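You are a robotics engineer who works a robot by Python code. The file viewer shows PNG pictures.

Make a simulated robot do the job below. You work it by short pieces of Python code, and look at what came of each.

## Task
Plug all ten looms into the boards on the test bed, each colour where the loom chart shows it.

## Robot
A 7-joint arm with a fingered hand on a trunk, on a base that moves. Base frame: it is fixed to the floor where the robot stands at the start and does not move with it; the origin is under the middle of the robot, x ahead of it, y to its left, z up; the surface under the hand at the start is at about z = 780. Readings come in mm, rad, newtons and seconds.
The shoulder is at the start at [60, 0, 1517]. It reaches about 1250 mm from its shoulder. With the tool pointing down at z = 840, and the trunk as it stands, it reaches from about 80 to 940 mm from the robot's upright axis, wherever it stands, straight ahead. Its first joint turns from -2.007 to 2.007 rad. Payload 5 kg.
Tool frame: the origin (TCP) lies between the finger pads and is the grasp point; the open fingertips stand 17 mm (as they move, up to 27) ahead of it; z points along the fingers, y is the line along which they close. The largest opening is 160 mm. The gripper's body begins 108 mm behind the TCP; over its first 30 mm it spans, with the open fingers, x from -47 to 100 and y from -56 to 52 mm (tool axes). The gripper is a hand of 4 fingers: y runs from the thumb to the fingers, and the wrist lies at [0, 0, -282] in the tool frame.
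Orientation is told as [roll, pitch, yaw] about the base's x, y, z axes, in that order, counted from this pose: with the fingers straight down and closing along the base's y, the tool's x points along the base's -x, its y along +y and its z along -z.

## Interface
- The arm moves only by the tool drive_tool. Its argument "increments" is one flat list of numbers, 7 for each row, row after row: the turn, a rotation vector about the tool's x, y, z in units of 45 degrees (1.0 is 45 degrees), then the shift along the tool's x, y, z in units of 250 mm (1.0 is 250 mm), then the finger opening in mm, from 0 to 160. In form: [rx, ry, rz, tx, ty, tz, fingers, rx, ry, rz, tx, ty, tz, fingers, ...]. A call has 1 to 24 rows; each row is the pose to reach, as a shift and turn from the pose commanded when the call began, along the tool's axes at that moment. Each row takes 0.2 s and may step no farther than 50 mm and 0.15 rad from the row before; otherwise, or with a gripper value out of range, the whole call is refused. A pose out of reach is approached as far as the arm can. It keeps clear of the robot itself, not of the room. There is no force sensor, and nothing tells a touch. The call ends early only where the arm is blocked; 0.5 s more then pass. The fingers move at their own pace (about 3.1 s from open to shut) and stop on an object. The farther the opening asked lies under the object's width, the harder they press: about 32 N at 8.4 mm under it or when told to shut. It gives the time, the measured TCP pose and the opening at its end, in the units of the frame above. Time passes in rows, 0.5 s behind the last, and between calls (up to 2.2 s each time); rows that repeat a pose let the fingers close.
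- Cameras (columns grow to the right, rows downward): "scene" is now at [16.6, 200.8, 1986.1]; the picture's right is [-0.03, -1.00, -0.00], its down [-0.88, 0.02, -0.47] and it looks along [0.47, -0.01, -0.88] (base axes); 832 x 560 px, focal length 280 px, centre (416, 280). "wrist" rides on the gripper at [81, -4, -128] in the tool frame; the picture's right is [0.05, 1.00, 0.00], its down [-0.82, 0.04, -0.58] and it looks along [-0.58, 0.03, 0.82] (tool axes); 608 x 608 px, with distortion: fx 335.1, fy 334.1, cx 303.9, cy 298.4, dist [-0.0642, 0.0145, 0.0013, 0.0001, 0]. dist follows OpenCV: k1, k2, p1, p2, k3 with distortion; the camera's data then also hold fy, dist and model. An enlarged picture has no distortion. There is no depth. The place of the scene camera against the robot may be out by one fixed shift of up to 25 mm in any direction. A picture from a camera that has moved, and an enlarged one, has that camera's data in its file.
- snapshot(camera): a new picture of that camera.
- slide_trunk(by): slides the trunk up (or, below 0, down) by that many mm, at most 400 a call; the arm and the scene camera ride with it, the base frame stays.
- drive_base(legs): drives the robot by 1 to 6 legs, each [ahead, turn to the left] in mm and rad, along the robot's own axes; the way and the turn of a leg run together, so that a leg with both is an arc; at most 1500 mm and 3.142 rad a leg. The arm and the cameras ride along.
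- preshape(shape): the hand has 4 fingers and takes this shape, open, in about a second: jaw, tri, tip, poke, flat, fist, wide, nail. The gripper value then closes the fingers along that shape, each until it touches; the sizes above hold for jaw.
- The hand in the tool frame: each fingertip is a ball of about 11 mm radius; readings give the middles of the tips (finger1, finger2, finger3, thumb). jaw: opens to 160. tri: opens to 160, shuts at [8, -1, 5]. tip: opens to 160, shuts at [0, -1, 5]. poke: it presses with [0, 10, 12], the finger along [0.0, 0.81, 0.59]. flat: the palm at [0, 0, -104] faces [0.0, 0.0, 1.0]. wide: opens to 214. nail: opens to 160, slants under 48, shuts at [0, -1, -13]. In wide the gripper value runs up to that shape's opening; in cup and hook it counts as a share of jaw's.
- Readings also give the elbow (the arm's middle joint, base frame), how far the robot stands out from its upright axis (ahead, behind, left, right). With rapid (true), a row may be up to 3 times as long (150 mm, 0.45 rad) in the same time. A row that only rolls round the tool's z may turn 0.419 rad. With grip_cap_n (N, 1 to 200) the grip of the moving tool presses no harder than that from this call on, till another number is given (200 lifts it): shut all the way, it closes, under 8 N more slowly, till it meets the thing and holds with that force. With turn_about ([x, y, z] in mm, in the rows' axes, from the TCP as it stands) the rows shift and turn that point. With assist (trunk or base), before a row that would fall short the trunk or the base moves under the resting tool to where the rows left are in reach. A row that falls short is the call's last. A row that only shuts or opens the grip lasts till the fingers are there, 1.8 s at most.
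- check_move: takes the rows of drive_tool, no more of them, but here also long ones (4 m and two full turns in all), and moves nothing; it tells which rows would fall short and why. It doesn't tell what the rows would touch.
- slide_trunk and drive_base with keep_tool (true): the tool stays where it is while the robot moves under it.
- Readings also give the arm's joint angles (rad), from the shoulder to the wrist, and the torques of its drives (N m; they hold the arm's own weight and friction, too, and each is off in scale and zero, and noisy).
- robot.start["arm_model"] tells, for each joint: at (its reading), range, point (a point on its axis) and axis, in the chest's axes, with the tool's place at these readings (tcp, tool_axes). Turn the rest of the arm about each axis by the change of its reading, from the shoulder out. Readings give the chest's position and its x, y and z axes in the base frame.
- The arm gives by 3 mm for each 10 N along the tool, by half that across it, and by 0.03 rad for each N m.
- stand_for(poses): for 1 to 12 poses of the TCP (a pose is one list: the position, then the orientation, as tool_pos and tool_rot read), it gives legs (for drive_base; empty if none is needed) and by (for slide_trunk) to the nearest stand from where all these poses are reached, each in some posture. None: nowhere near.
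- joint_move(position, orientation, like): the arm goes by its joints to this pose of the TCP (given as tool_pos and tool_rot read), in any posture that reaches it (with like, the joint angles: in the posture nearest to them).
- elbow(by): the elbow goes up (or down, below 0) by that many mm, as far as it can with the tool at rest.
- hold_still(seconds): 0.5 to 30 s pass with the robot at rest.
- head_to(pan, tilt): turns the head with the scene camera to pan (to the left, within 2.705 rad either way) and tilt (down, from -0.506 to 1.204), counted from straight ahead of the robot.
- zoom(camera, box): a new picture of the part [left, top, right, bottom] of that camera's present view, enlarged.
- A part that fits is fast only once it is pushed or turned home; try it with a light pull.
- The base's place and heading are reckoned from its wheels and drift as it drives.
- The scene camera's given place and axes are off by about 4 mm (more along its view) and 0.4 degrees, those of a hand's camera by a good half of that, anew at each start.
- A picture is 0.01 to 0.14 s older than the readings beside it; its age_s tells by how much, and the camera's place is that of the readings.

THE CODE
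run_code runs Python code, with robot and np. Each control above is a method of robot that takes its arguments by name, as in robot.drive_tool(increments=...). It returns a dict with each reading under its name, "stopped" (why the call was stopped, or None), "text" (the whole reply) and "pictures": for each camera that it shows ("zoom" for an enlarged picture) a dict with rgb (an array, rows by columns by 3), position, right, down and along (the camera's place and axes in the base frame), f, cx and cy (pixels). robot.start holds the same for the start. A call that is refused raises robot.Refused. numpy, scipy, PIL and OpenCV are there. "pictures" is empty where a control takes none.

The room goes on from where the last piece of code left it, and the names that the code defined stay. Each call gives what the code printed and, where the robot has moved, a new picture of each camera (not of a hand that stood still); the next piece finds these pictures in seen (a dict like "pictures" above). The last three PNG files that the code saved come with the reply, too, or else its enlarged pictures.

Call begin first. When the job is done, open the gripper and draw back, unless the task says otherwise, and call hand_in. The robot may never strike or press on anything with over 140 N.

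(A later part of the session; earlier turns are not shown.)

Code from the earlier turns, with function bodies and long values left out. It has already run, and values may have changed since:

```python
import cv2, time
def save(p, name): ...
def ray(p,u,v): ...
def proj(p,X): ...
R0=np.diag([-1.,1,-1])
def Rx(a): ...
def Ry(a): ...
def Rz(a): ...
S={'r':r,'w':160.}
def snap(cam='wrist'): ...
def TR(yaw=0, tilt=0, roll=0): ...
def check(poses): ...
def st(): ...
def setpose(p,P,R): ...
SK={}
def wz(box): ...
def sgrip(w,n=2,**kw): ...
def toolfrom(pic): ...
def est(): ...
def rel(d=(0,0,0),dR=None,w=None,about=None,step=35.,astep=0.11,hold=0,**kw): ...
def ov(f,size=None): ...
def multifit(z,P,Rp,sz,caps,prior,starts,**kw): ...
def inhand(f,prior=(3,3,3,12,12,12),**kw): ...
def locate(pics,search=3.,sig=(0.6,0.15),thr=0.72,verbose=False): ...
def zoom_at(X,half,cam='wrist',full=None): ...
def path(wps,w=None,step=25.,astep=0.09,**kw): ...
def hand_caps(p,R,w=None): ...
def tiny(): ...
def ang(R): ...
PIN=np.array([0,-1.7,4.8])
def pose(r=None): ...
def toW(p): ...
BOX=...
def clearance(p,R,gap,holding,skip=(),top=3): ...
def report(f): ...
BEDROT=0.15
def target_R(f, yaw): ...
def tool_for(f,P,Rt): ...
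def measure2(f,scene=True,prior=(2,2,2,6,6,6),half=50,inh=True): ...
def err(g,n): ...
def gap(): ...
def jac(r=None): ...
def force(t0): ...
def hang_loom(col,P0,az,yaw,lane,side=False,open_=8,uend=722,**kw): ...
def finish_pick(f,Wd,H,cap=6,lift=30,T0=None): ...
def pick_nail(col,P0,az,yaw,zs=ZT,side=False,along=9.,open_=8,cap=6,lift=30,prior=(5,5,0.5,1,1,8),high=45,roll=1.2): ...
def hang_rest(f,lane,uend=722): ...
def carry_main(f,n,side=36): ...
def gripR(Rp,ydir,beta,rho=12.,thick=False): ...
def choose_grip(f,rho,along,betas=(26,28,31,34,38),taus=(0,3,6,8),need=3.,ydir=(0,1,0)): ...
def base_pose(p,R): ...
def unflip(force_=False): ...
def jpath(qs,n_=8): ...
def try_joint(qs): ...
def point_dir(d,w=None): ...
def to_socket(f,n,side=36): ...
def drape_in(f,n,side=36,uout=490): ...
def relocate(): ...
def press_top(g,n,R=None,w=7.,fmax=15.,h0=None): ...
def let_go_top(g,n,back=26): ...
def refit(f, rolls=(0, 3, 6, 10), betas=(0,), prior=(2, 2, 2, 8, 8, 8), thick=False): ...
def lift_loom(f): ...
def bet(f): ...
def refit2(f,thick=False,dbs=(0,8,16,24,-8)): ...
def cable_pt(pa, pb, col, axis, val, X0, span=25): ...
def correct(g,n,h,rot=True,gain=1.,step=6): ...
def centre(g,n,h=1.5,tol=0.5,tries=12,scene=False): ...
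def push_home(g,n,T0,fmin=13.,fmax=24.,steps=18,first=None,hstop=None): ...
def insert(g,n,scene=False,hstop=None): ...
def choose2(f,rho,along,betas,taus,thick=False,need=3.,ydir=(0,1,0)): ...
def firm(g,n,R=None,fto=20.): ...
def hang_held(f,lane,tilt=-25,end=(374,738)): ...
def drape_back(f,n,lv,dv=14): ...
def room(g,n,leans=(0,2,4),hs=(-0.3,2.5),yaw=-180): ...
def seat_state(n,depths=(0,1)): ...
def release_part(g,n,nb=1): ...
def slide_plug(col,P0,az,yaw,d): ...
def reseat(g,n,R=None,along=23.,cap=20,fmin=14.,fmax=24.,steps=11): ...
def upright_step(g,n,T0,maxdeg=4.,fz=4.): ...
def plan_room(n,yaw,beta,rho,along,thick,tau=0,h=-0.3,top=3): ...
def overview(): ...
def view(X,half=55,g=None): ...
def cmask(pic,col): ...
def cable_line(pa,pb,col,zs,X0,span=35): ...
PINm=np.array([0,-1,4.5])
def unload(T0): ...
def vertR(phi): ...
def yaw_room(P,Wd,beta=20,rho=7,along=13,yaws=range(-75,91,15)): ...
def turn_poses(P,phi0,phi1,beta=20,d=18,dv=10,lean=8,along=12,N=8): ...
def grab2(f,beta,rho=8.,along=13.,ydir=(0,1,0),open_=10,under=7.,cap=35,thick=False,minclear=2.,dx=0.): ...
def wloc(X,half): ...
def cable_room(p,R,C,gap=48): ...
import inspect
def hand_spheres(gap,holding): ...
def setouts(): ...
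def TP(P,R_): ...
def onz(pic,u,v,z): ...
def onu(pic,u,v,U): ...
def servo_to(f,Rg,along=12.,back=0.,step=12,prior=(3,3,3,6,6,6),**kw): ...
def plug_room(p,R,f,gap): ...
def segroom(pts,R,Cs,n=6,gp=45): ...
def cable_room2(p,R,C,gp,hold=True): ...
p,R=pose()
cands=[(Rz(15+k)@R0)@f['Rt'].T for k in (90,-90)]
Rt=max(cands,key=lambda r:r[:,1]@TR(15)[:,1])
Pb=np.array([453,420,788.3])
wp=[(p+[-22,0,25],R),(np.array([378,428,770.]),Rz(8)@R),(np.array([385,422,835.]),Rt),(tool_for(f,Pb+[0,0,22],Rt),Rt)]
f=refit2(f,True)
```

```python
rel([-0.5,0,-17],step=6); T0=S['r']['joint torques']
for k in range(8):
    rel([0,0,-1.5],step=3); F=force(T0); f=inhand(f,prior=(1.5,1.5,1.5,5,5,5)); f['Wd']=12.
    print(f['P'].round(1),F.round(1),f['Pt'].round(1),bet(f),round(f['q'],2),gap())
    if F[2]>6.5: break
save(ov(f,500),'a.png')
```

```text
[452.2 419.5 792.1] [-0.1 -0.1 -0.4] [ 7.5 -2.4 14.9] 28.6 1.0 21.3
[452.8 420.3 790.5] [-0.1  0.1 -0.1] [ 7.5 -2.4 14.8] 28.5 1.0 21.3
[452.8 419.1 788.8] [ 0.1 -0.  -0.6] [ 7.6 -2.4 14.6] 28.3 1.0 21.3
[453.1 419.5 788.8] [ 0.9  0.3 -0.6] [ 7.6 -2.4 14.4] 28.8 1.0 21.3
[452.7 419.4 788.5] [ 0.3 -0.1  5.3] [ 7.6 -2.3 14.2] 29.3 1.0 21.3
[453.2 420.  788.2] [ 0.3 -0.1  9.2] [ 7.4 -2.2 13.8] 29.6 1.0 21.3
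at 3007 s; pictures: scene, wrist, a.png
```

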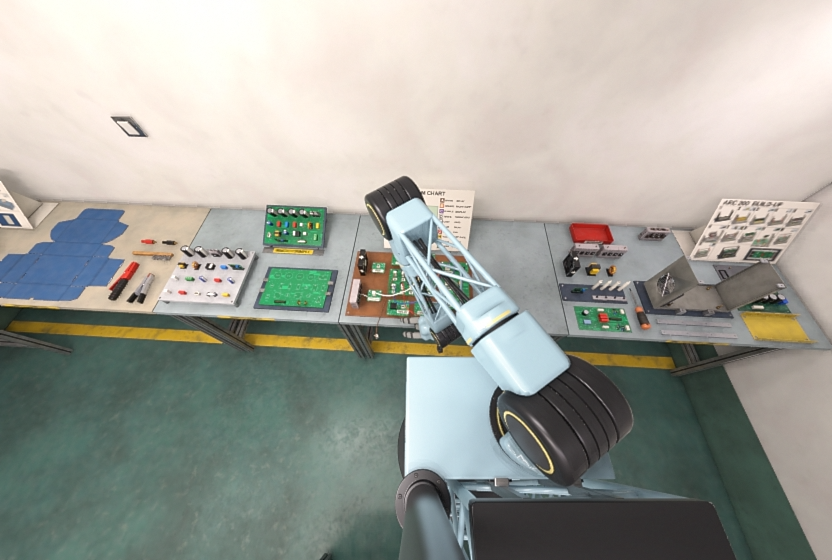

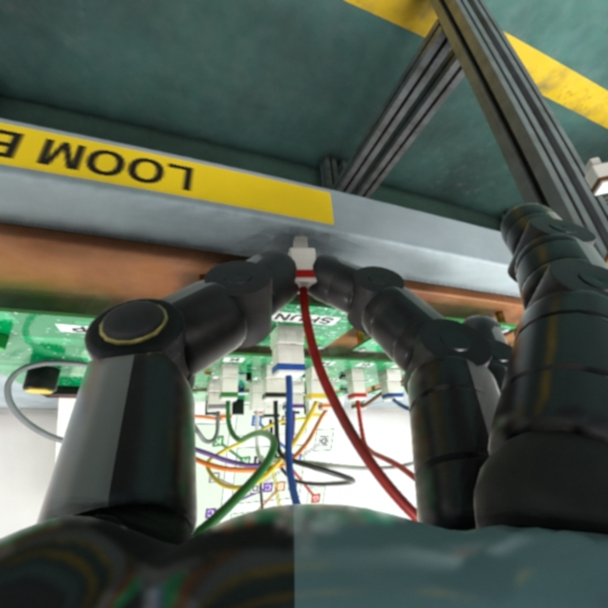

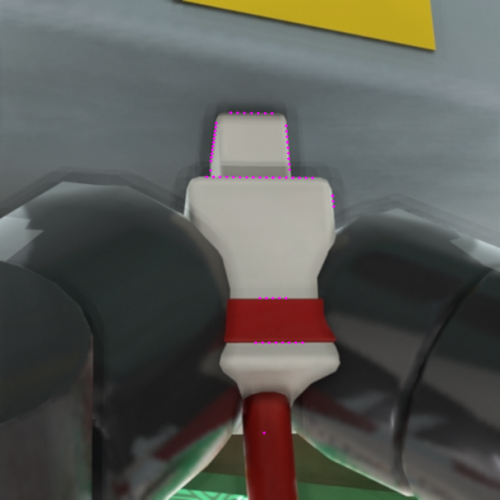

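```python
def pivot_step(f,deg,dz=0.,dx=0.):
    R=pose()[1]; hx=R[:,0].copy(); hx[2]=0; hx/=np.linalg.norm(hx)
    rel(np.array([0,0,dz])+hx*dx,R@Ry(deg)@R.T,about=np.array([0,-2,4.3]),step=3,astep=0.04)
    h=dict(f); best=None
    for k in (0,0.6,1.0):
        Q=Ry(-deg*k); c=np.array([0,-2,4.3]); h['Rt']=Q@f['Rt']; h['Pt']=c+Q@(f['Pt']-c)
        g=inhand(h,prior=(1.5,1.5,1.5,4,4,4))
        if best is None or g['q']>best['q']: best=g
        if best['q']>0.97: break
    best['Wd']=f['Wd']; a=best['R'][:,2]; best['fl']=np.degrees(a@hx)
    print(best['P'].round(1),force(T0).round(1),best['Pt'].round(1),'beta',bet(best),'lean %.1f'%best['fl'],round(best['q'],2),gap()); return best
for k in range(3):
    f=pivot_step(f,3.,dz=0.4 if k==0 else 0)
    if abs(f['fl'])>6 or f['q']<0.8: break
save(ov(f,500),'a.png')
```

```text
[452.6 419.2 787.8] [-0.1 -0.6  9. ] [ 7.2 -2.2 14.1] beta 27.3 lean 0.5 1.0 22.7
[452.4 420.3 788.1] [ 0.1 -0.5  9.2] [ 6.7 -2.2 14.2] beta 24.5 lean 0.6 0.99 22.7
[451.8 420.8 788.2] [1.4 0.  8.3] [ 6.  -2.2 14.4] beta 21.2 lean 0.2 0.97 22.7
at 3009 s; pictures: scene, wrist, a.png
```

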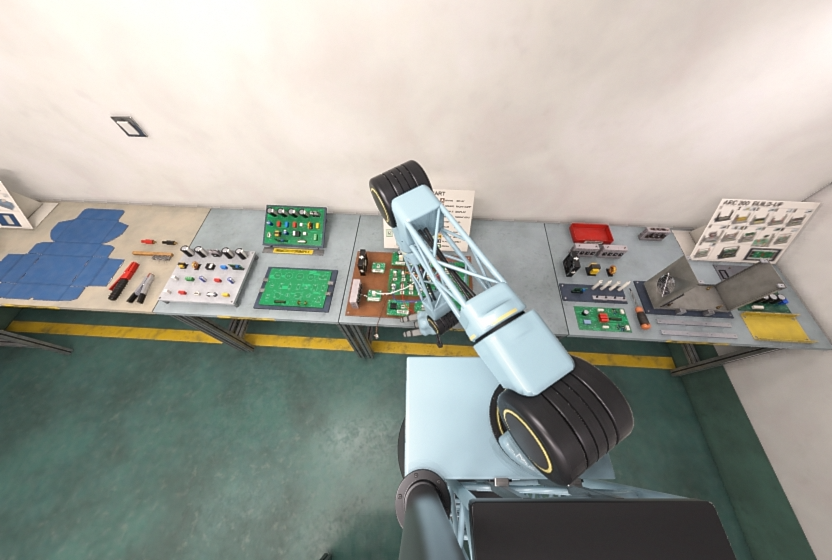

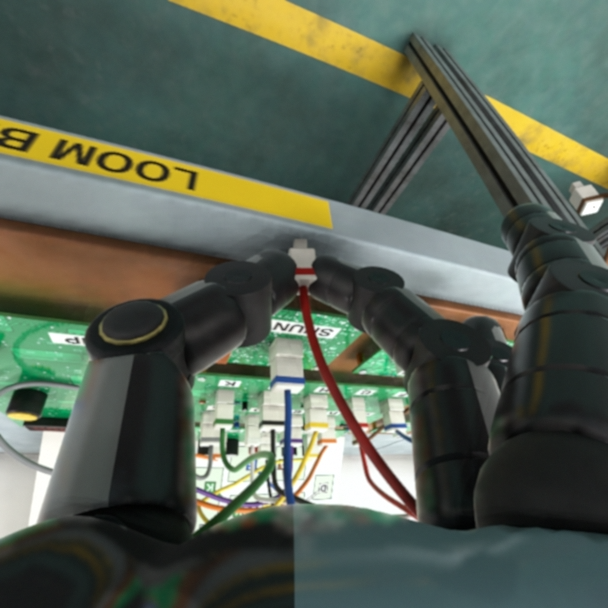

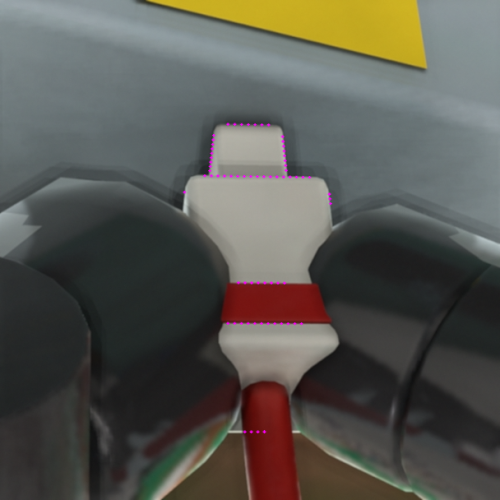

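```python
for k in range(6):
    f=pivot_step(f,3.,dz=0.4 if force(T0)[2]>7 else 0)
    if abs(f['fl'])>6 or f['q']<0.8 or bet(f)<9: break
sgrip(0,2,grip_cap_n=20)
rel([0,0,4],step=3); rel([0,0,12],step=6); f=refit2(f,True); report(f); print(bet(f),gap())
save(ov(f,500),'a.png')
```

```text
[451.5 419.8 788.5] [ 1.6 -0.2  9.9] [ 5.5 -2.1 14.6] beta 19.0 lean 1.0 1.0 22.7
[452.6 419.5 788.2] [ 0.9 -0.6 10.5] [ 5.4 -2.  14.6] beta 19.0 lean 4.0 1.0 23.3
[452.1 419.  788.9] [-0.  -0.6  8.1] [ 6.2 -2.  14.4] beta 23.1 lean 11.1 1.0 23.3
 in hand Pt [ 6.59 -2.15 14.55] nose_t [ 0.411 -0.098  0.906] wid_t [ 0.911  0.049 -0.408] q 1.00 | finger in plug [-10.4  -1.9 -11.7] thumb [ 12.1  -2.2 -11.3]
24.4 22.4
at 3014 s; pictures: scene, wrist, a.png
```

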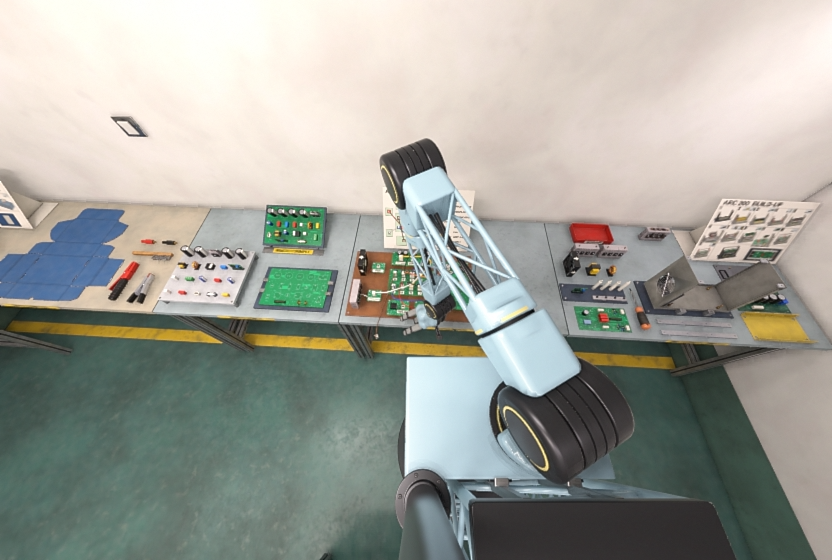

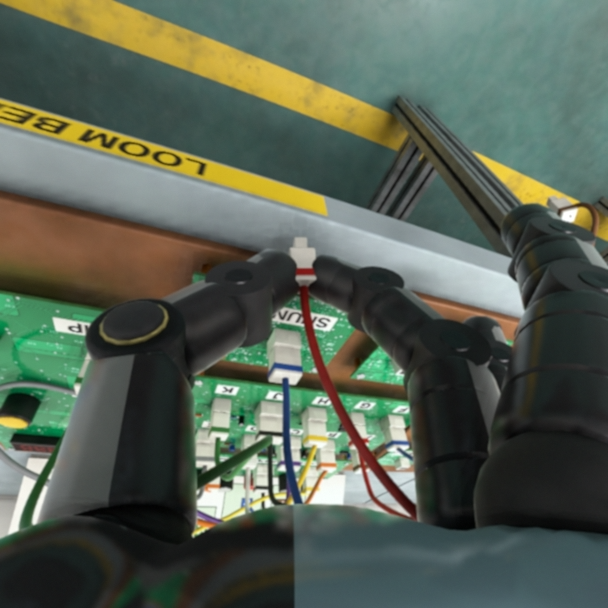

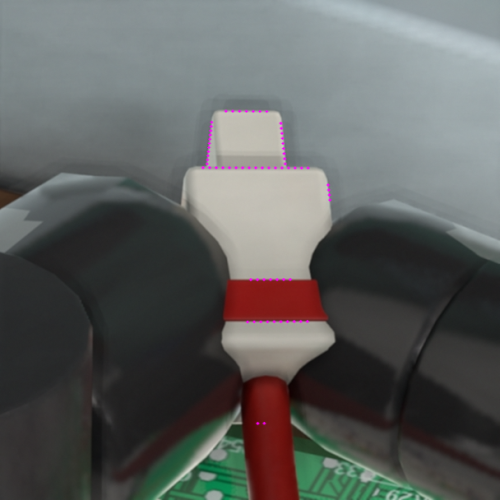

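```python
p,R=pose()
r=path([(np.array([415,425,850.]),TR(8,-20,4)),(np.array([392,500,865.]),TR(0,-24,4)),(np.array([400,590,885.]),TR(-10,-24,4))],step=16); f=refit2(f,True); report(f); print(bet(f),gap())
save(snap('wrist'),'b.png'); view([520,560,850],55)
```

```text
in hand Pt [ 6.57 -2.14 14.64] nose_t [ 0.418 -0.098  0.903] wid_t [ 0.909  0.053 -0.414] q 1.00 | finger in plug [-10.3  -1.7 -11.8] thumb [ 12.1  -2.1 -11.4]
24.8 22.4
at 3018 s; pictures: scene, wrist, b.png, a.png
```

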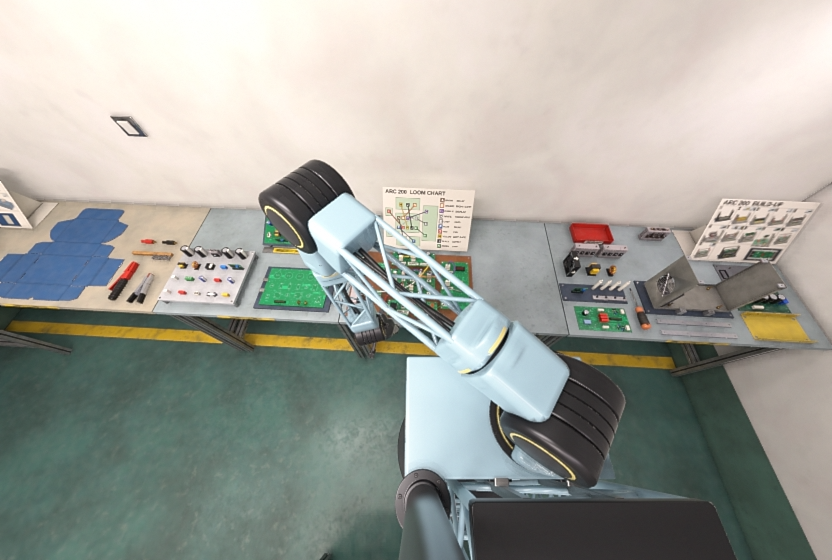

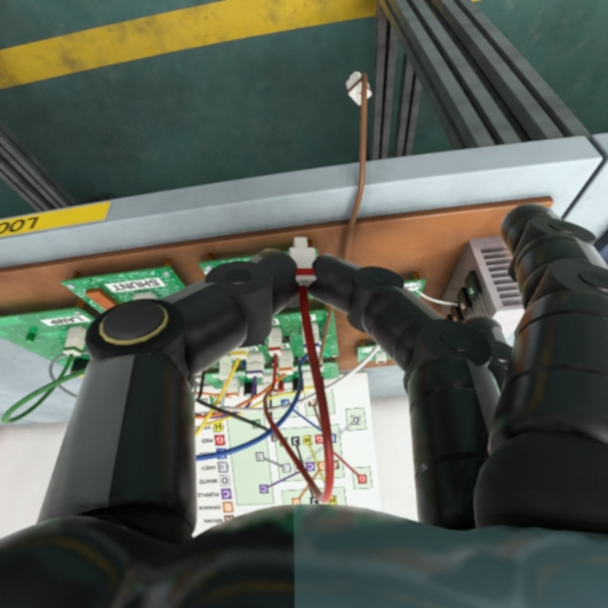

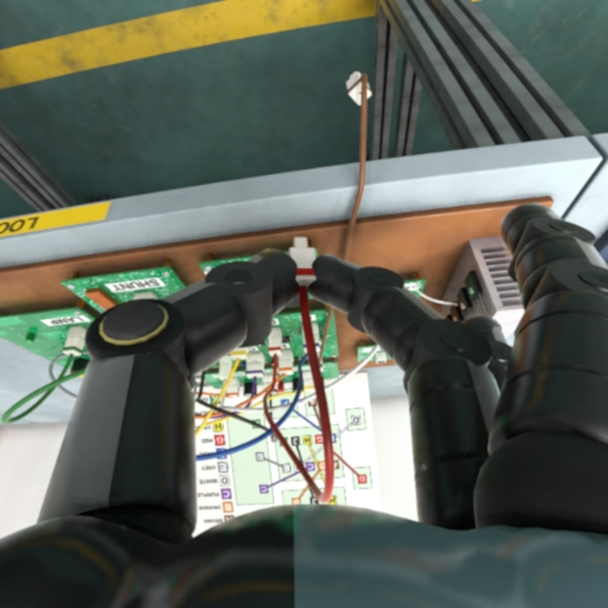

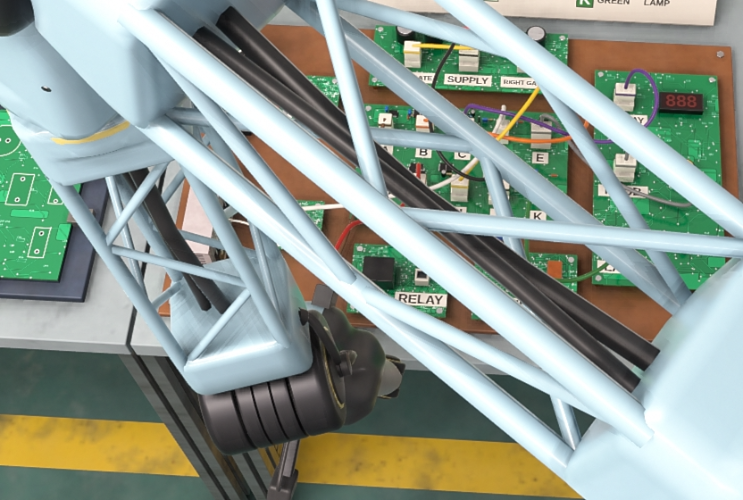

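```python
r=path([(np.array([460,640,950.]),TR(-35,-24,4)),(np.array([545,670,975.]),TR(-65,-24,4))],step=14); st(); f=refit2(f,True); report(f); print(bet(f),gap())
save(snap('wrist'),'b.png'); view([600,580,880],55)
```

```text
t 3022.1 p [545.  668.7 975.2] z [ 0.231 -0.348 -0.909] y [0.904 0.423 0.067] w 4.6 q [-0.752, 1.15, 0.126, 1.606, 2.279, -0.723, -1.939] trunk 160.0
 in hand Pt [ 6.84 -2.15 14.27] nose_t [ 0.424 -0.091  0.901] wid_t [ 0.906  0.053 -0.421] q 0.97 | finger in plug [-10.5  -2.  -11.6] thumb [ 12.   -2.4 -11.2]
25.2 22.4
at 3022 s; pictures: scene, wrist, b.png, a.png
```

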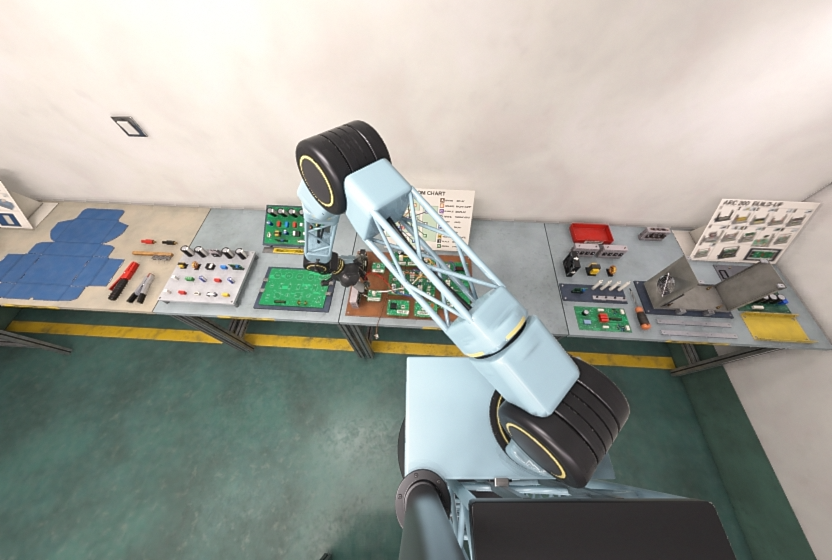

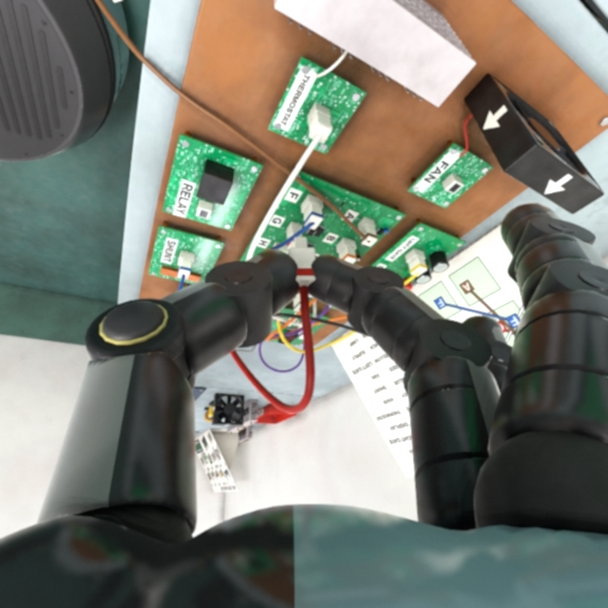

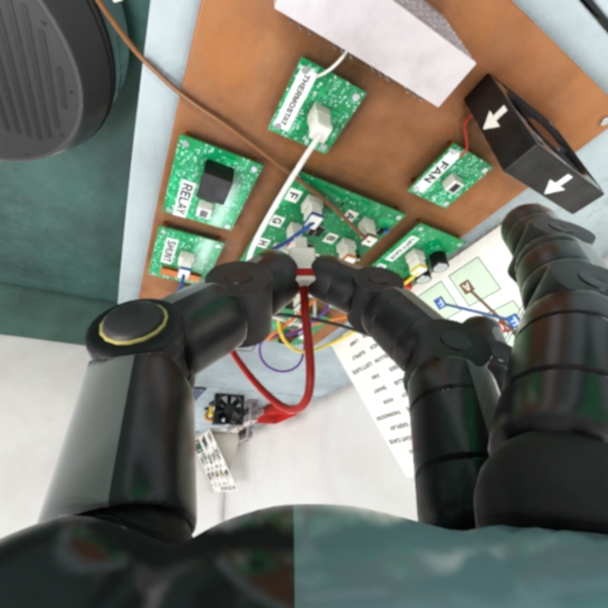

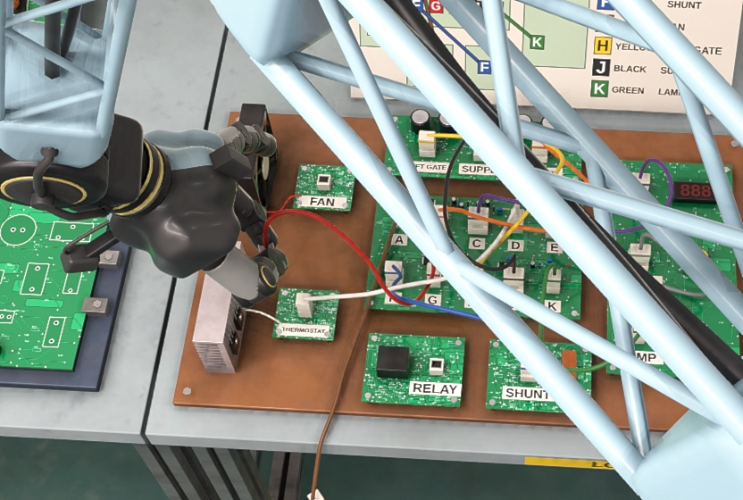

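```python
Rt,Rp=target_R(f,-90); print(Rt.round(2))
X=SK['FAN']
wp=[(tool_for(f,[620,660,945],Rt),Rt),(tool_for(f,[700,659,915],Rt),Rt),(tool_for(f,X+[0,0,70],Rt),Rt),(tool_for(f,X+[0,0,-3],Rt),Rt)]
print(check(wp)); print([clearance(q,R_,gap(),True,skip=('sFAN','pFAN'),top=2) for q,R_ in wp]); print(robot.start['arm_model']['range']); tiny()
```

```text
[[-0.01  0.99  0.11]
 [ 0.91  0.06 -0.42]
 [-0.42  0.09 -0.9 ]]
every row is in reach
fingertips at the last pose, as now bent (base frame): [[922.0, 542.0, 819.0], [833.0, 525.0, 823.0], [912.0, 489.0, 845.0], [811.0, 528.0, 823.0]]
[[(66.7, 'fan', 'outer+30'), (99.4, 'sink', 'thumb')], [(49.0, 'fan', 'outer+30'), (98.1, 'sink', 'thumb2')], [(44.9, 'fan', 'outer+30'), (80.9, 'fanb', 'thumb')], [(-1.8, 'fan', 'outer+30'), (7.9, 'fanb', 'thumb')]]
[[-1.95477, 1.95477], [-0.31416, 2.70526], [-2.56563, 2.56563], [0.03491, 2.56563], [-2.86234, 2.86234], [-2.00713, 2.00713], [-3.00197, 3.00197]]
at 3022 s; pictures: scene, wrist, t.png
```

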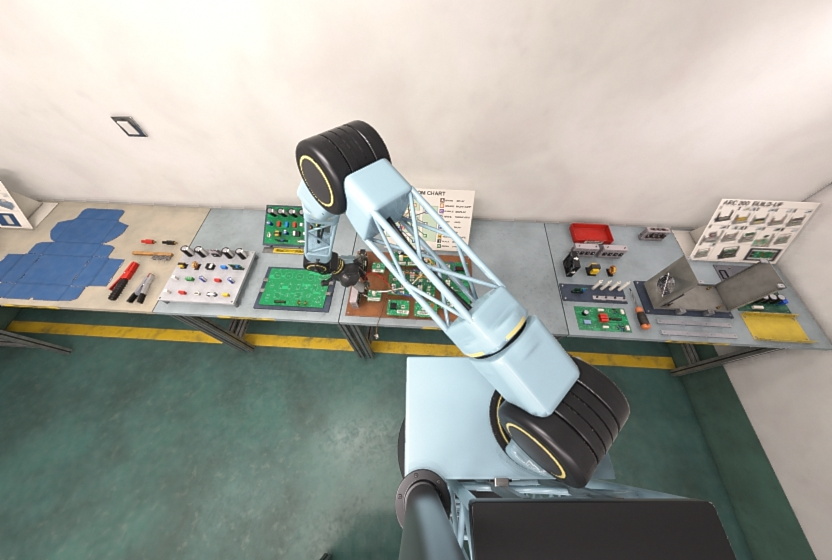

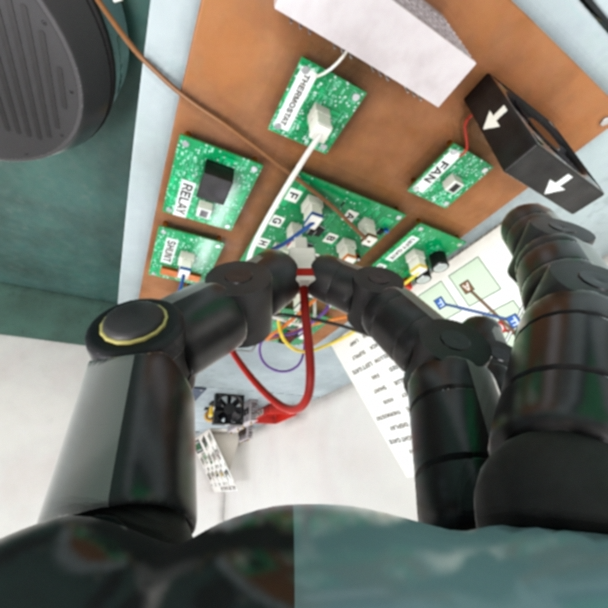

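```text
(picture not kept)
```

```python
r=path([(tool_for(f,[610,655,940],Rt),Rt),(tool_for(f,[660,652,915],Rt),Rt)],step=10); f=refit2(f,True); report(f); print(bet(f),gap()); st()
save(snap('wrist'),'b.png'); view([620,580,880],50)
```

```text
in hand Pt [ 6.75 -2.15 14.45] nose_t [ 0.422 -0.089  0.902] wid_t [ 0.907  0.057 -0.418] q 0.98 | finger in plug [-10.5  -1.9 -11.7] thumb [ 12.   -2.3 -11.4]
25.1 22.4
t 3025.1 p [660.2 650.3 931.6] z [ 0.102 -0.416 -0.904] y [0.995 0.052 0.088] w 4.6 q [-0.62, 1.353, 0.134, 1.196, 2.475, -0.937, -1.958] trunk 160.0
at 3025 s; pictures: scene, wrist, b.png, a.png
```

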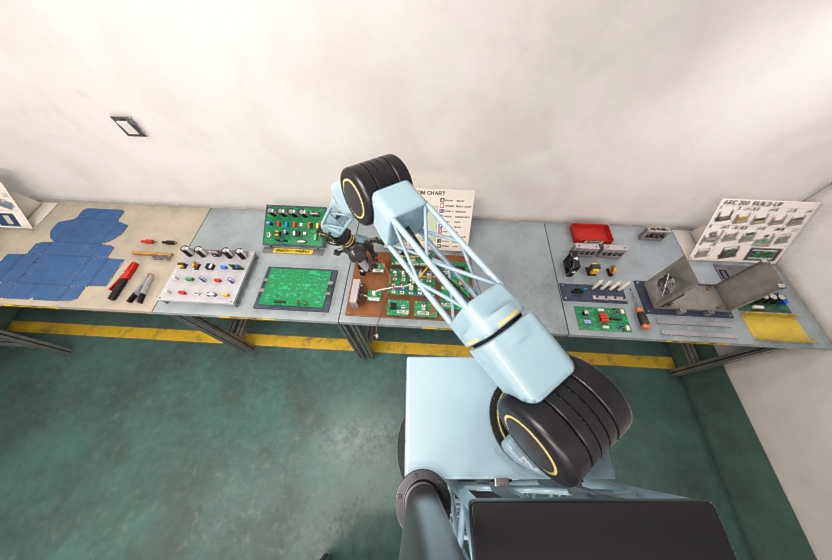

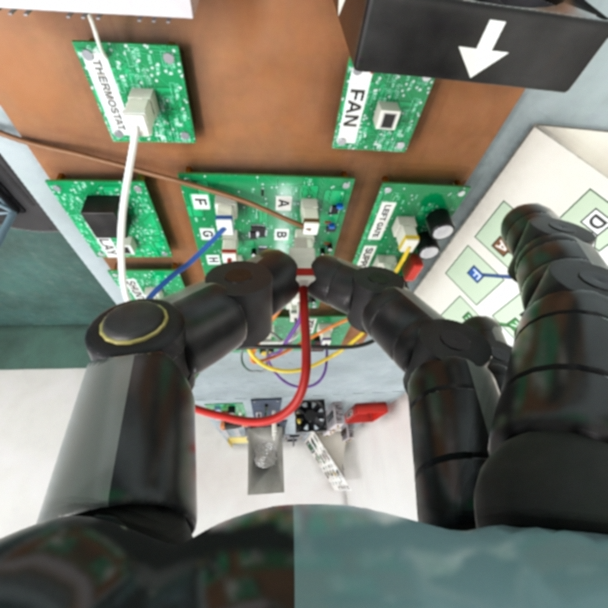

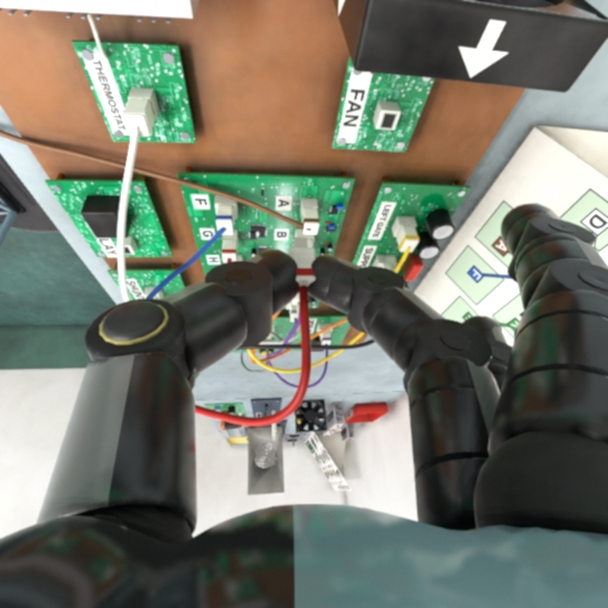

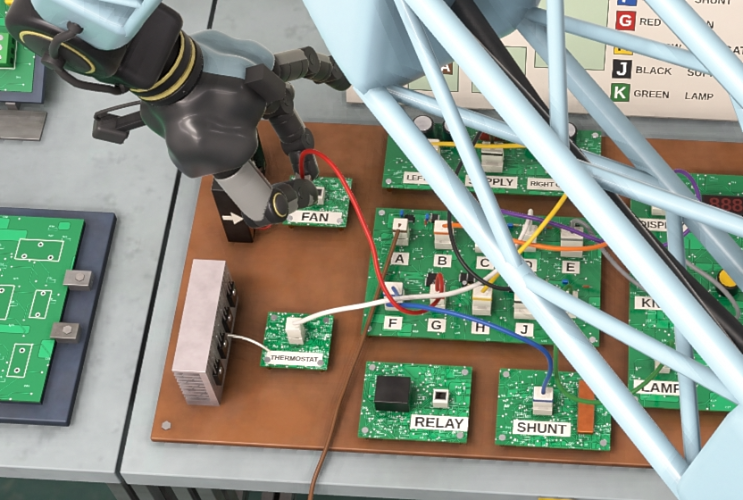

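```python
w1=wloc([700,690,850],200); save(w1,'c.png')
r=path([(tool_for(f,X+[-10,-3,80],Rt),Rt),(tool_for(f,X+[0,0,72],Rt),Rt)],step=8)
g=measure2(f,False); print(err(g,'FAN'),g['Pt'].round(2),bet(g))
w2=wloc([700,690,850],200); save(w2,'b.png'); view([680,620,860],45,g)
```

```text
tip off [ 1.22  0.65 64.78] lean(u,v) -0.5 -0.5 yaw -1.5 q 0.94 loc (93, np.float64(0.13)) [ 6.96 -1.98 14.02] 25.0
at 3028 s; pictures: scene, wrist, c.png, b.png, a.png
```

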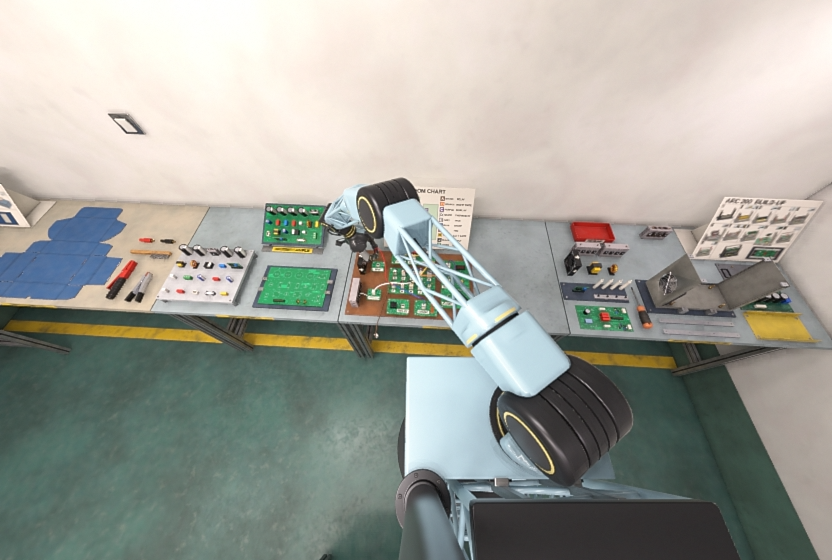

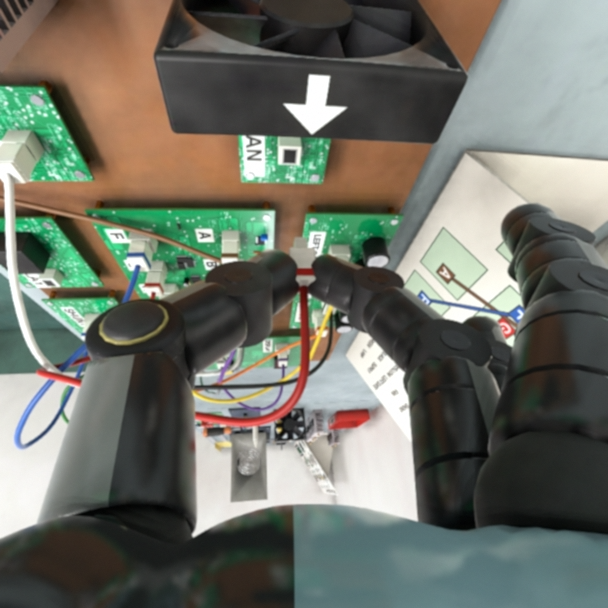

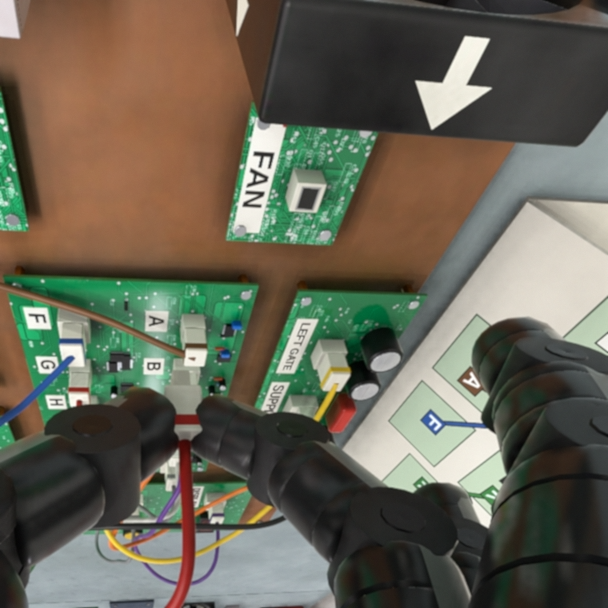

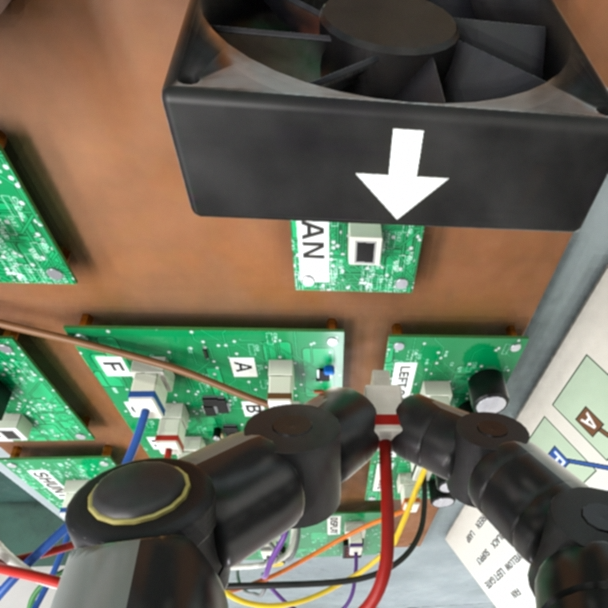

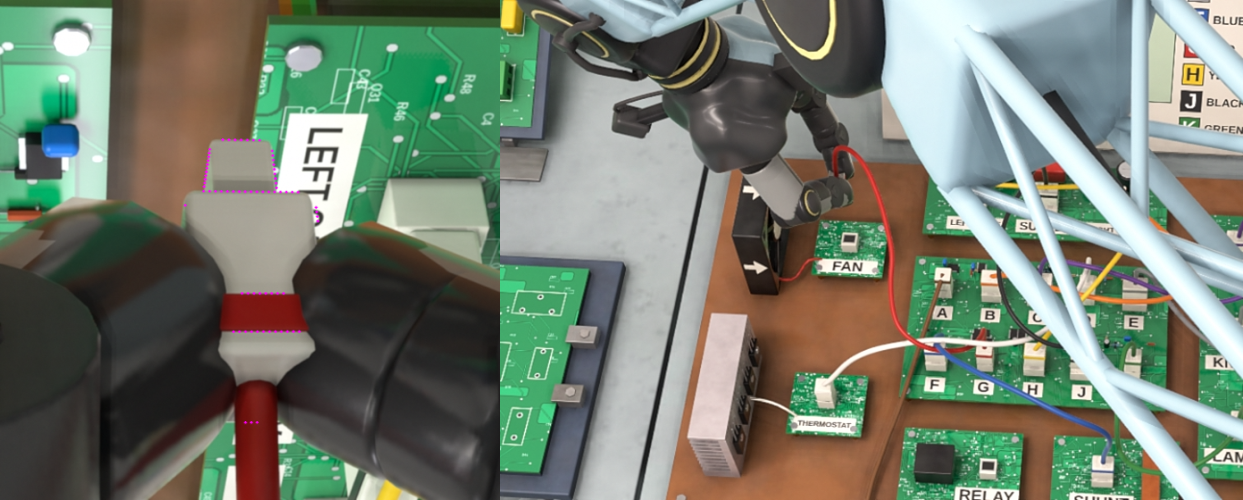

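```python
def tri2(pa,ua,pb,ub):
    A=np.zeros((3,3)); b=np.zeros(3)
    for pic,u in ((pa,ua),(pb,ub)):
        d=ray(pic,*u); d=d/np.linalg.norm(d); M=np.eye(3)-np.outer(d,d); A+=M; b+=M@pic['position']
    return np.linalg.solve(A,b)
print(tri2(w1,(261,122),w2,(197,215)).round(1),tri2(w1,(580,146),w2,(577,231)).round(1), X)
z=wloc(X,26); im=z['rgb'].copy()
for a_,b_ in ((3.5,4.03),(6.5,7.)):
    Q=np.array([X+Rz(BEDROT)@np.array([sx*a_,sy*b_,0]) for sx,sy in ((1,1),(1,-1),(-1,-1),(-1,1))]); uv=proj(z,Q)
    cv2.polylines(im,[np.round(uv*16).astype(np.int32)],True,(255,0,255),1,cv2.LINE_AA,4)
save(im,'a.png')
```

```text
[677.  717.1 878.8] [766.3 718.2 880.2] [722.055 659.258 813.5  ]
at 3028 s; pictures: a.png
```

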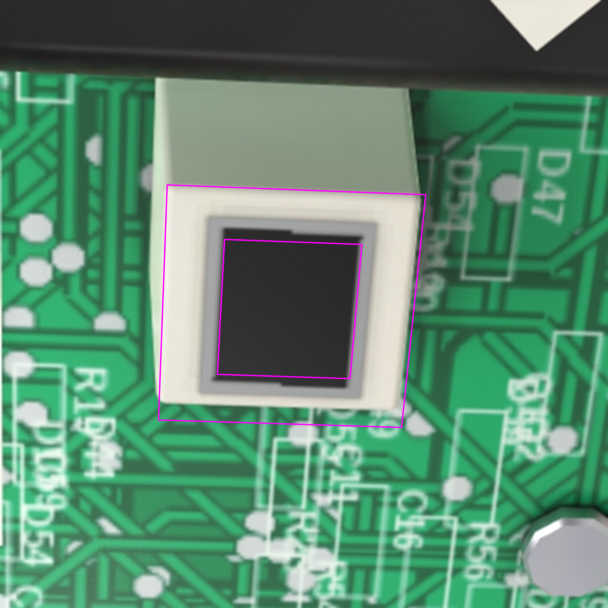

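```python
BOX['fan']=([676,717,790],[767,744,880.5]); setouts()
def correct_to(g,n,h,rot=True):
    return correct(g,n,h,rot=rot,step=6)
for h in (45,30,22):
    correct_to(g,'FAN',h); g2=measure2(g,False,prior=(1.5,1.5,1.5,3,3,3)); print(h,err(g2,'FAN'),g2['Pt'].round(2),bet(g2),clearance(g2['tp'],g2['tR'],gap(),True,skip=('sFAN','pFAN'),top=1))
    if g2['q']>0.8: g=g2
    else: break
save(ov(g2,500),'a.png')
```

```text
45 tip off [-0.38  0.99 44.55] lean(u,v) 1.0 -0.2 yaw 0.8 q 1.00 loc (79, np.float64(0.1)) [ 6.89 -2.12 14.12] 24.8 [(29.1, 'fan', 'outer+30')]
30 tip off [-0.69 -0.28 29.47] lean(u,v) -0.4 0.1 yaw 0.5 q 1.00 loc (41, np.float64(0.1)) [ 6.9 -2.1 14.1] 24.8 [(20.3, 'fan', 'outer+30')]
22 tip off [ 1.15 -0.04 22.37] lean(u,v) -0.4 0.1 yaw 0.6 q 1.00 loc (31, np.float64(0.1)) [ 6.93 -2.11 14.1 ] 24.8 [(17.3, 'fan', 'outer+30')]
at 3031 s; pictures: scene, wrist, a.png
```

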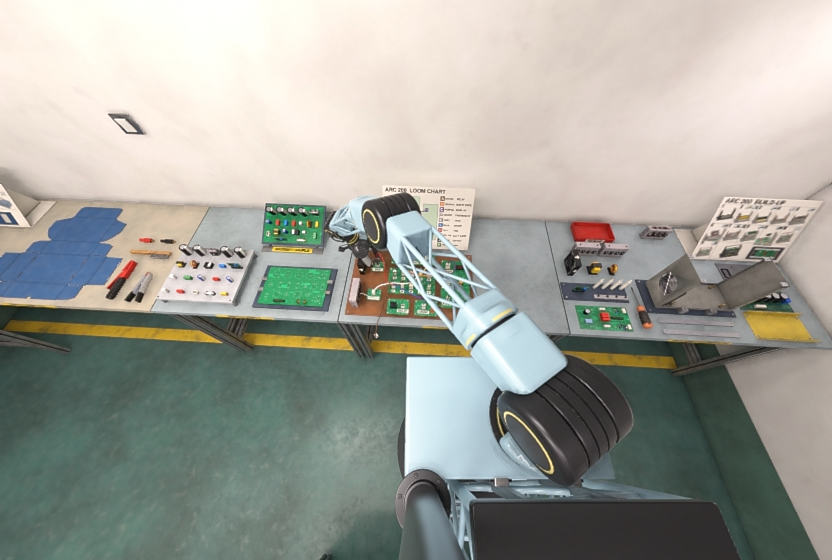

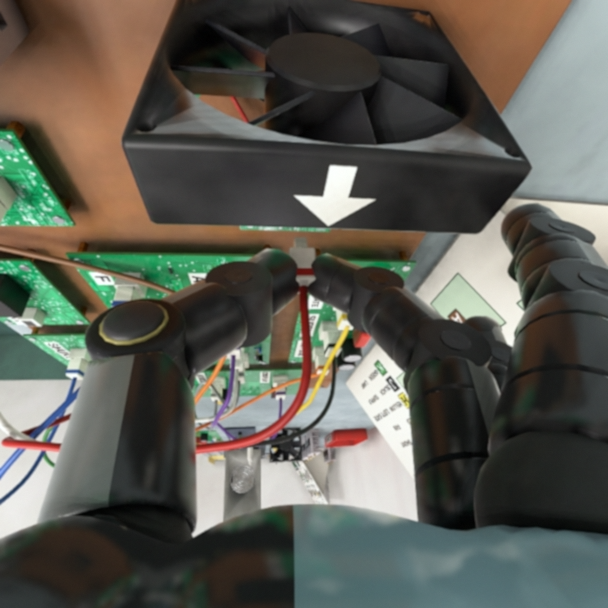

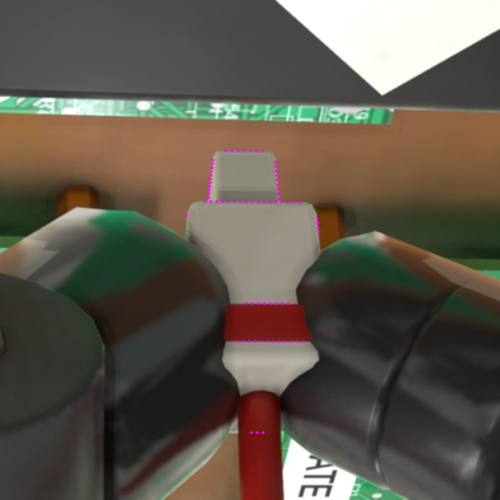

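```python
src=inspect.getsource(locate).replace('def locate(pics,','def locate2(pics,extra=None,').replace("    if len(Xs)<6: return None\n","    nb=len(Xs)\n    if extra is not None:\n        for X_,d_ in extra:\n            for rep in range(3): Xs.append(np.array(X_)); Ds.append(Rc0.T@d_/np.linalg.norm(d_))\n    if len(Xs)<6: return None\n")
src=src.replace("dist=np.linalg.norm(Xs-P0,axis=1).mean()","dist=np.linalg.norm(Xs-P0,axis=1)[:,None]").replace("s0=0.1*max(1,dist/400)","s0=0.1").replace("x=x)","x=x,nb=nb,eerr=err[nb::3])")
exec(src)
def arrow_pts(pic):
    g_=pic['rgb'].astype(np.float32).mean(2); X0=np.array([722,730,880.]); c=proj(pic,X0)[0]
    lo,hi=np.percentile(g_,30),None
    m=(g_>150).astype(np.uint8); n,lab=cv2.connectedComponents(m); k=lab[int(c[1]),int(c[0])]
    if k==0: raise RuntimeError('arrow not at centre')
    white=np.median(g_[lab==k]); ring=(cv2.dilate((lab==k).astype(np.uint8),np.ones((21,21)))>0)&(cv2.dilate((lab==k).astype(np.uint8),np.ones((13,13)))==0); dark=np.median(g_[ring])
    up=4; G=cv2.resize(g_,None,fx=up,fy=up,interpolation=cv2.INTER_CUBIC); M=(G>(white+dark)/2).astype(np.uint8); n,lab=cv2.connectedComponents(M); k=lab[int(c[1]*up),int(c[0]*up)]
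    C=max(cv2.findContours((lab==k).astype(np.uint8),cv2.RETR_EXTERNAL,cv2.CHAIN_APPROX_NONE)[0],key=len)[:,0].astype(float)
    for e in (0.01,0.015,0.02,0.03):
        A=cv2.approxPolyDP(C.astype(np.int32)[:,None],e*len(C),True)[:,0]
        if len(A)==7: break
    else: raise RuntimeError('arrow shape %d'%len(A))
    idx=[int(np.argmin(np.linalg.norm(C-a,axis=1))) for a in A]; L=[]
    for i in range(7):
        a,b=idx[i],idx[(i+1)%7]; seg=C[a:b] if b>a else np.vstack([C[a:],C[:b]]); t=len(seg)//6; seg=seg[t:len(seg)-t]; m_=seg.mean(0); v=np.linalg.svd(seg-m_,full_matrices=False)[2][1]; L.append((v,v@m_))
    P=np.array([np.linalg.solve(np.array([L[i-1][0],L[i][0]]),[L[i-1][1],L[i][1]]) for i in range(7)]); P=(P+0.5)/up
    W=np.array([onz(pic,u,v,880.) for u,v in P]); i0=W[:,1].argmin(); return np.roll(P,-i0,0)
VIEWS=[]
def survey():
    za=zoom_at(np.array([722,730,880.]),62); L=locate([wz([104,10,404,310]),wz([244,10,544,310]),wz([0,100,300,400])],search=2.5); za=setpose(za,L['P'],L['R'])
    P=arrow_pts(za); VIEWS.append((za,P)); print(L['n'],round(L['med'],2),L['x'].round(2),np.array([onz(za,u,v,880.) for u,v in P])[[0,1,3,6],:2].round(2).tolist()); return za
rel([0,0,45],step=10); za=survey()
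rel([-25,0,10],step=10); za=survey()
rel([45,-12,10],step=10); za=survey()
rel([-20,12,-20],step=10); za=survey()
save(za,'a.png')
```

```text
120 0.13 [-0.   -0.02 -0.48 -0.01 -0.04  0.03] [[721.87, 718.94], [731.97, 729.1], [724.86, 738.12], [711.7, 729.05]]
162 0.13 [ 0.96  0.42 -0.76 -0.01 -0.04 -0.03] [[721.98, 719.04], [732.07, 729.19], [724.96, 738.22], [711.8, 729.15]]
139 0.14 [ 0.03 -0.41  0.52 -0.03  0.03  0.03] [[721.81, 719.01], [731.89, 729.16], [724.8, 735.76], [711.65, 729.1]]
118 0.15 [ 0.69 -0.04  0.08  0.02 -0.06  0.04] [[721.87, 718.95], [731.98, 729.11], [724.86, 738.12], [711.69, 729.07]]
at 3037 s; pictures: scene, wrist, a.png
```

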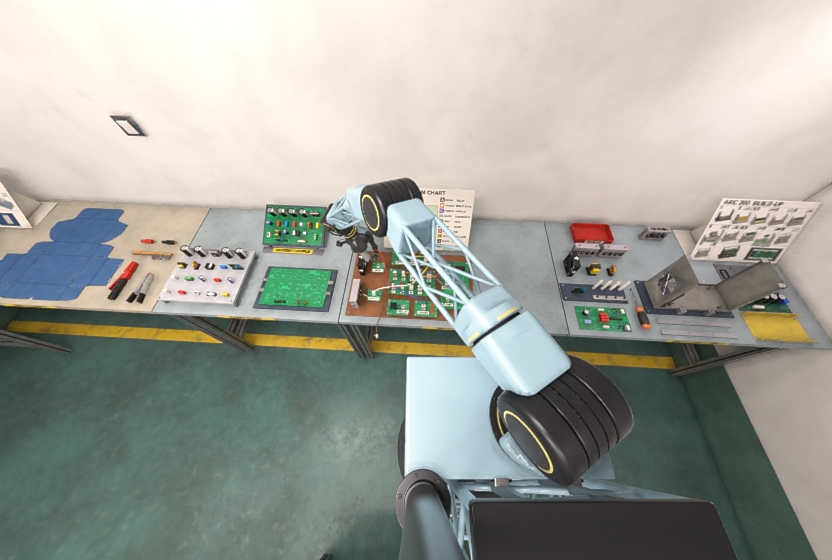

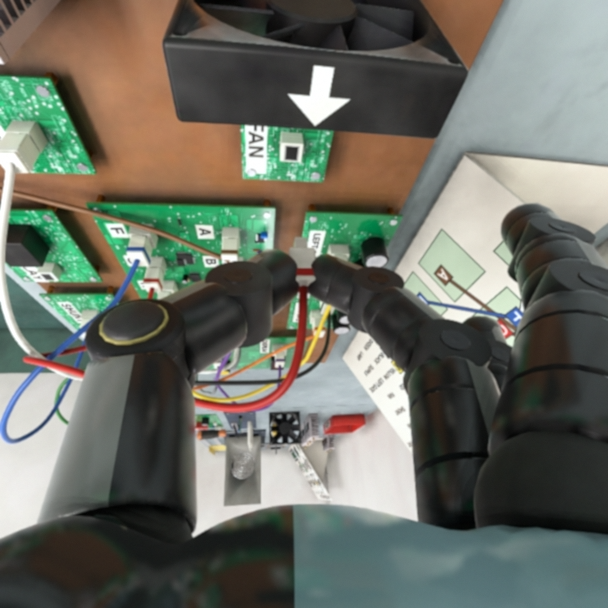

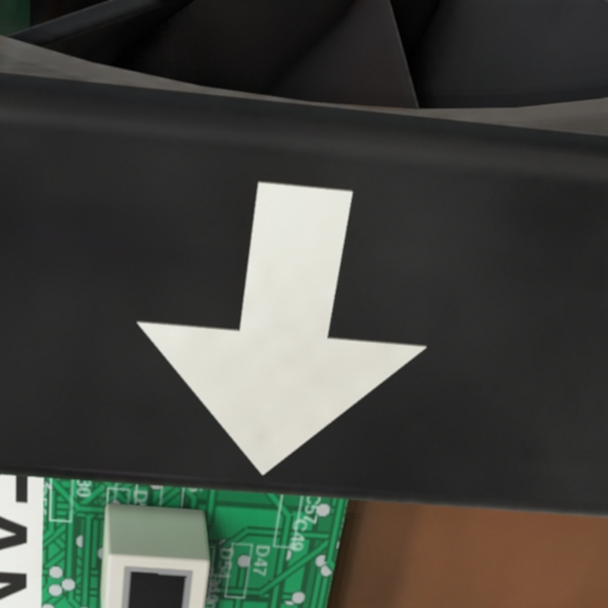

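```python
def triN(obs):
    A=np.zeros((3,3)); b=np.zeros(3)
    for pic,u in obs:
        d=ray(pic,*u); d=d/np.linalg.norm(d); M=np.eye(3)-np.outer(d,d); A+=M; b+=M@pic['position']
    return np.linalg.solve(A,b)
Z=np.mean([triN([(pc,P[i]) for pc,P in VIEWS])[2] for i in (0,1,2,5,6)]); print('arrow z',Z)
ARW=np.array([np.mean([onz(pc,*P[i],Z) for j,(pc,P) in enumerate(VIEWS) if j!=2 or i not in (3,4)],0) for i in range(7)]); print(ARW.round(2))
def fanloc():
    za=zoom_at(np.array([722,729,880.]),85); P=arrow_pts(za); ex=[(ARW[i],ray(za,*P[i])) for i in range(7)]
    L=locate2([wz([104,110,404,410]),wz([244,110,544,410]),wz([0,120,300,420])],extra=ex,search=2.5); return L,za
def measure3(g,fit=True):
    L,za=fanloc(); p0,R0_=est(); z=zoom_at(p0+R0_@g['Pt']+[0,0,6],50); z=setpose(z,L['P'],L['R']); p,R=toolfrom(z); caps=hand_caps(p,R)
    h=dict(g); h.update(P=p+R@g['Pt'],R=R@g['Rt'],pic=z,tp=p,tR=R,caps=caps,loc=(L['nb'],round(float(L['med']),2),round(float(L['eerr'].max()),2)))
    if fit:
        k=multifit(z,h['P'],h['R'],'s',caps,(1,1,1,3,3,3),[np.zeros(3)]); h['q']=k['q']
        if k['q']>0.9: h.update(P=k['P'],R=k['R'],Pt=R.T@(k['P']-p),Rt=R.T@k['R'])
    return h
g=measure3(g); print(err(g,'FAN'),g['Pt'].round(2))
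for h in (40,24,18,18):
    correct(g,'FAN',h,step=6); g=measure3(g); print(h,err(g,'FAN'),g['Pt'].round(2),bet(g))
save(ov(g,500),'a.png')
```

```text
arrow z 880.3896754720934
[[721.81 719.2  880.39]
 [731.87 729.32 880.39]
 [724.81 729.31 880.39]
 [724.79 738.32 880.39]
 [718.7  738.31 880.39]
 [718.73 729.29 880.39]
 [711.68 729.28 880.39]]
tip off [ 0.98  0.31 68.21] lean(u,v) -0.0 0.4 yaw 0.2 q 0.97 loc (106, 0.12, 0.05) [ 7.   -2.09 14.06]
40 tip off [-0.73  0.88 39.53] lean(u,v) -0.2 0.1 yaw 0.2 q 1.00 loc (74, 0.1, 0.03) [ 6.98 -2.11 14.04] 24.9
24 tip off [-0.87  0.49 23.89] lean(u,v) -0.3 0.1 yaw 0.5 q 1.00 loc (61, 0.1, 0.07) [ 6.97 -2.11 14.07] 24.8
18 tip off [ 1.3   0.4  19.13] lean(u,v) -0.1 0.1 yaw 0.5 q 0.90 loc (37, 0.06, 0.06) [ 6.98 -2.08 14.02] 24.8
18 tip off [-1.03 -0.69 17.64] lean(u,v) -0.2 0.1 yaw 0.5 q 0.87 loc (61, 0.09, 0.08) [ 6.98 -2.08 14.02] 24.8
at 3041 s; pictures: scene, wrist, a.png
```

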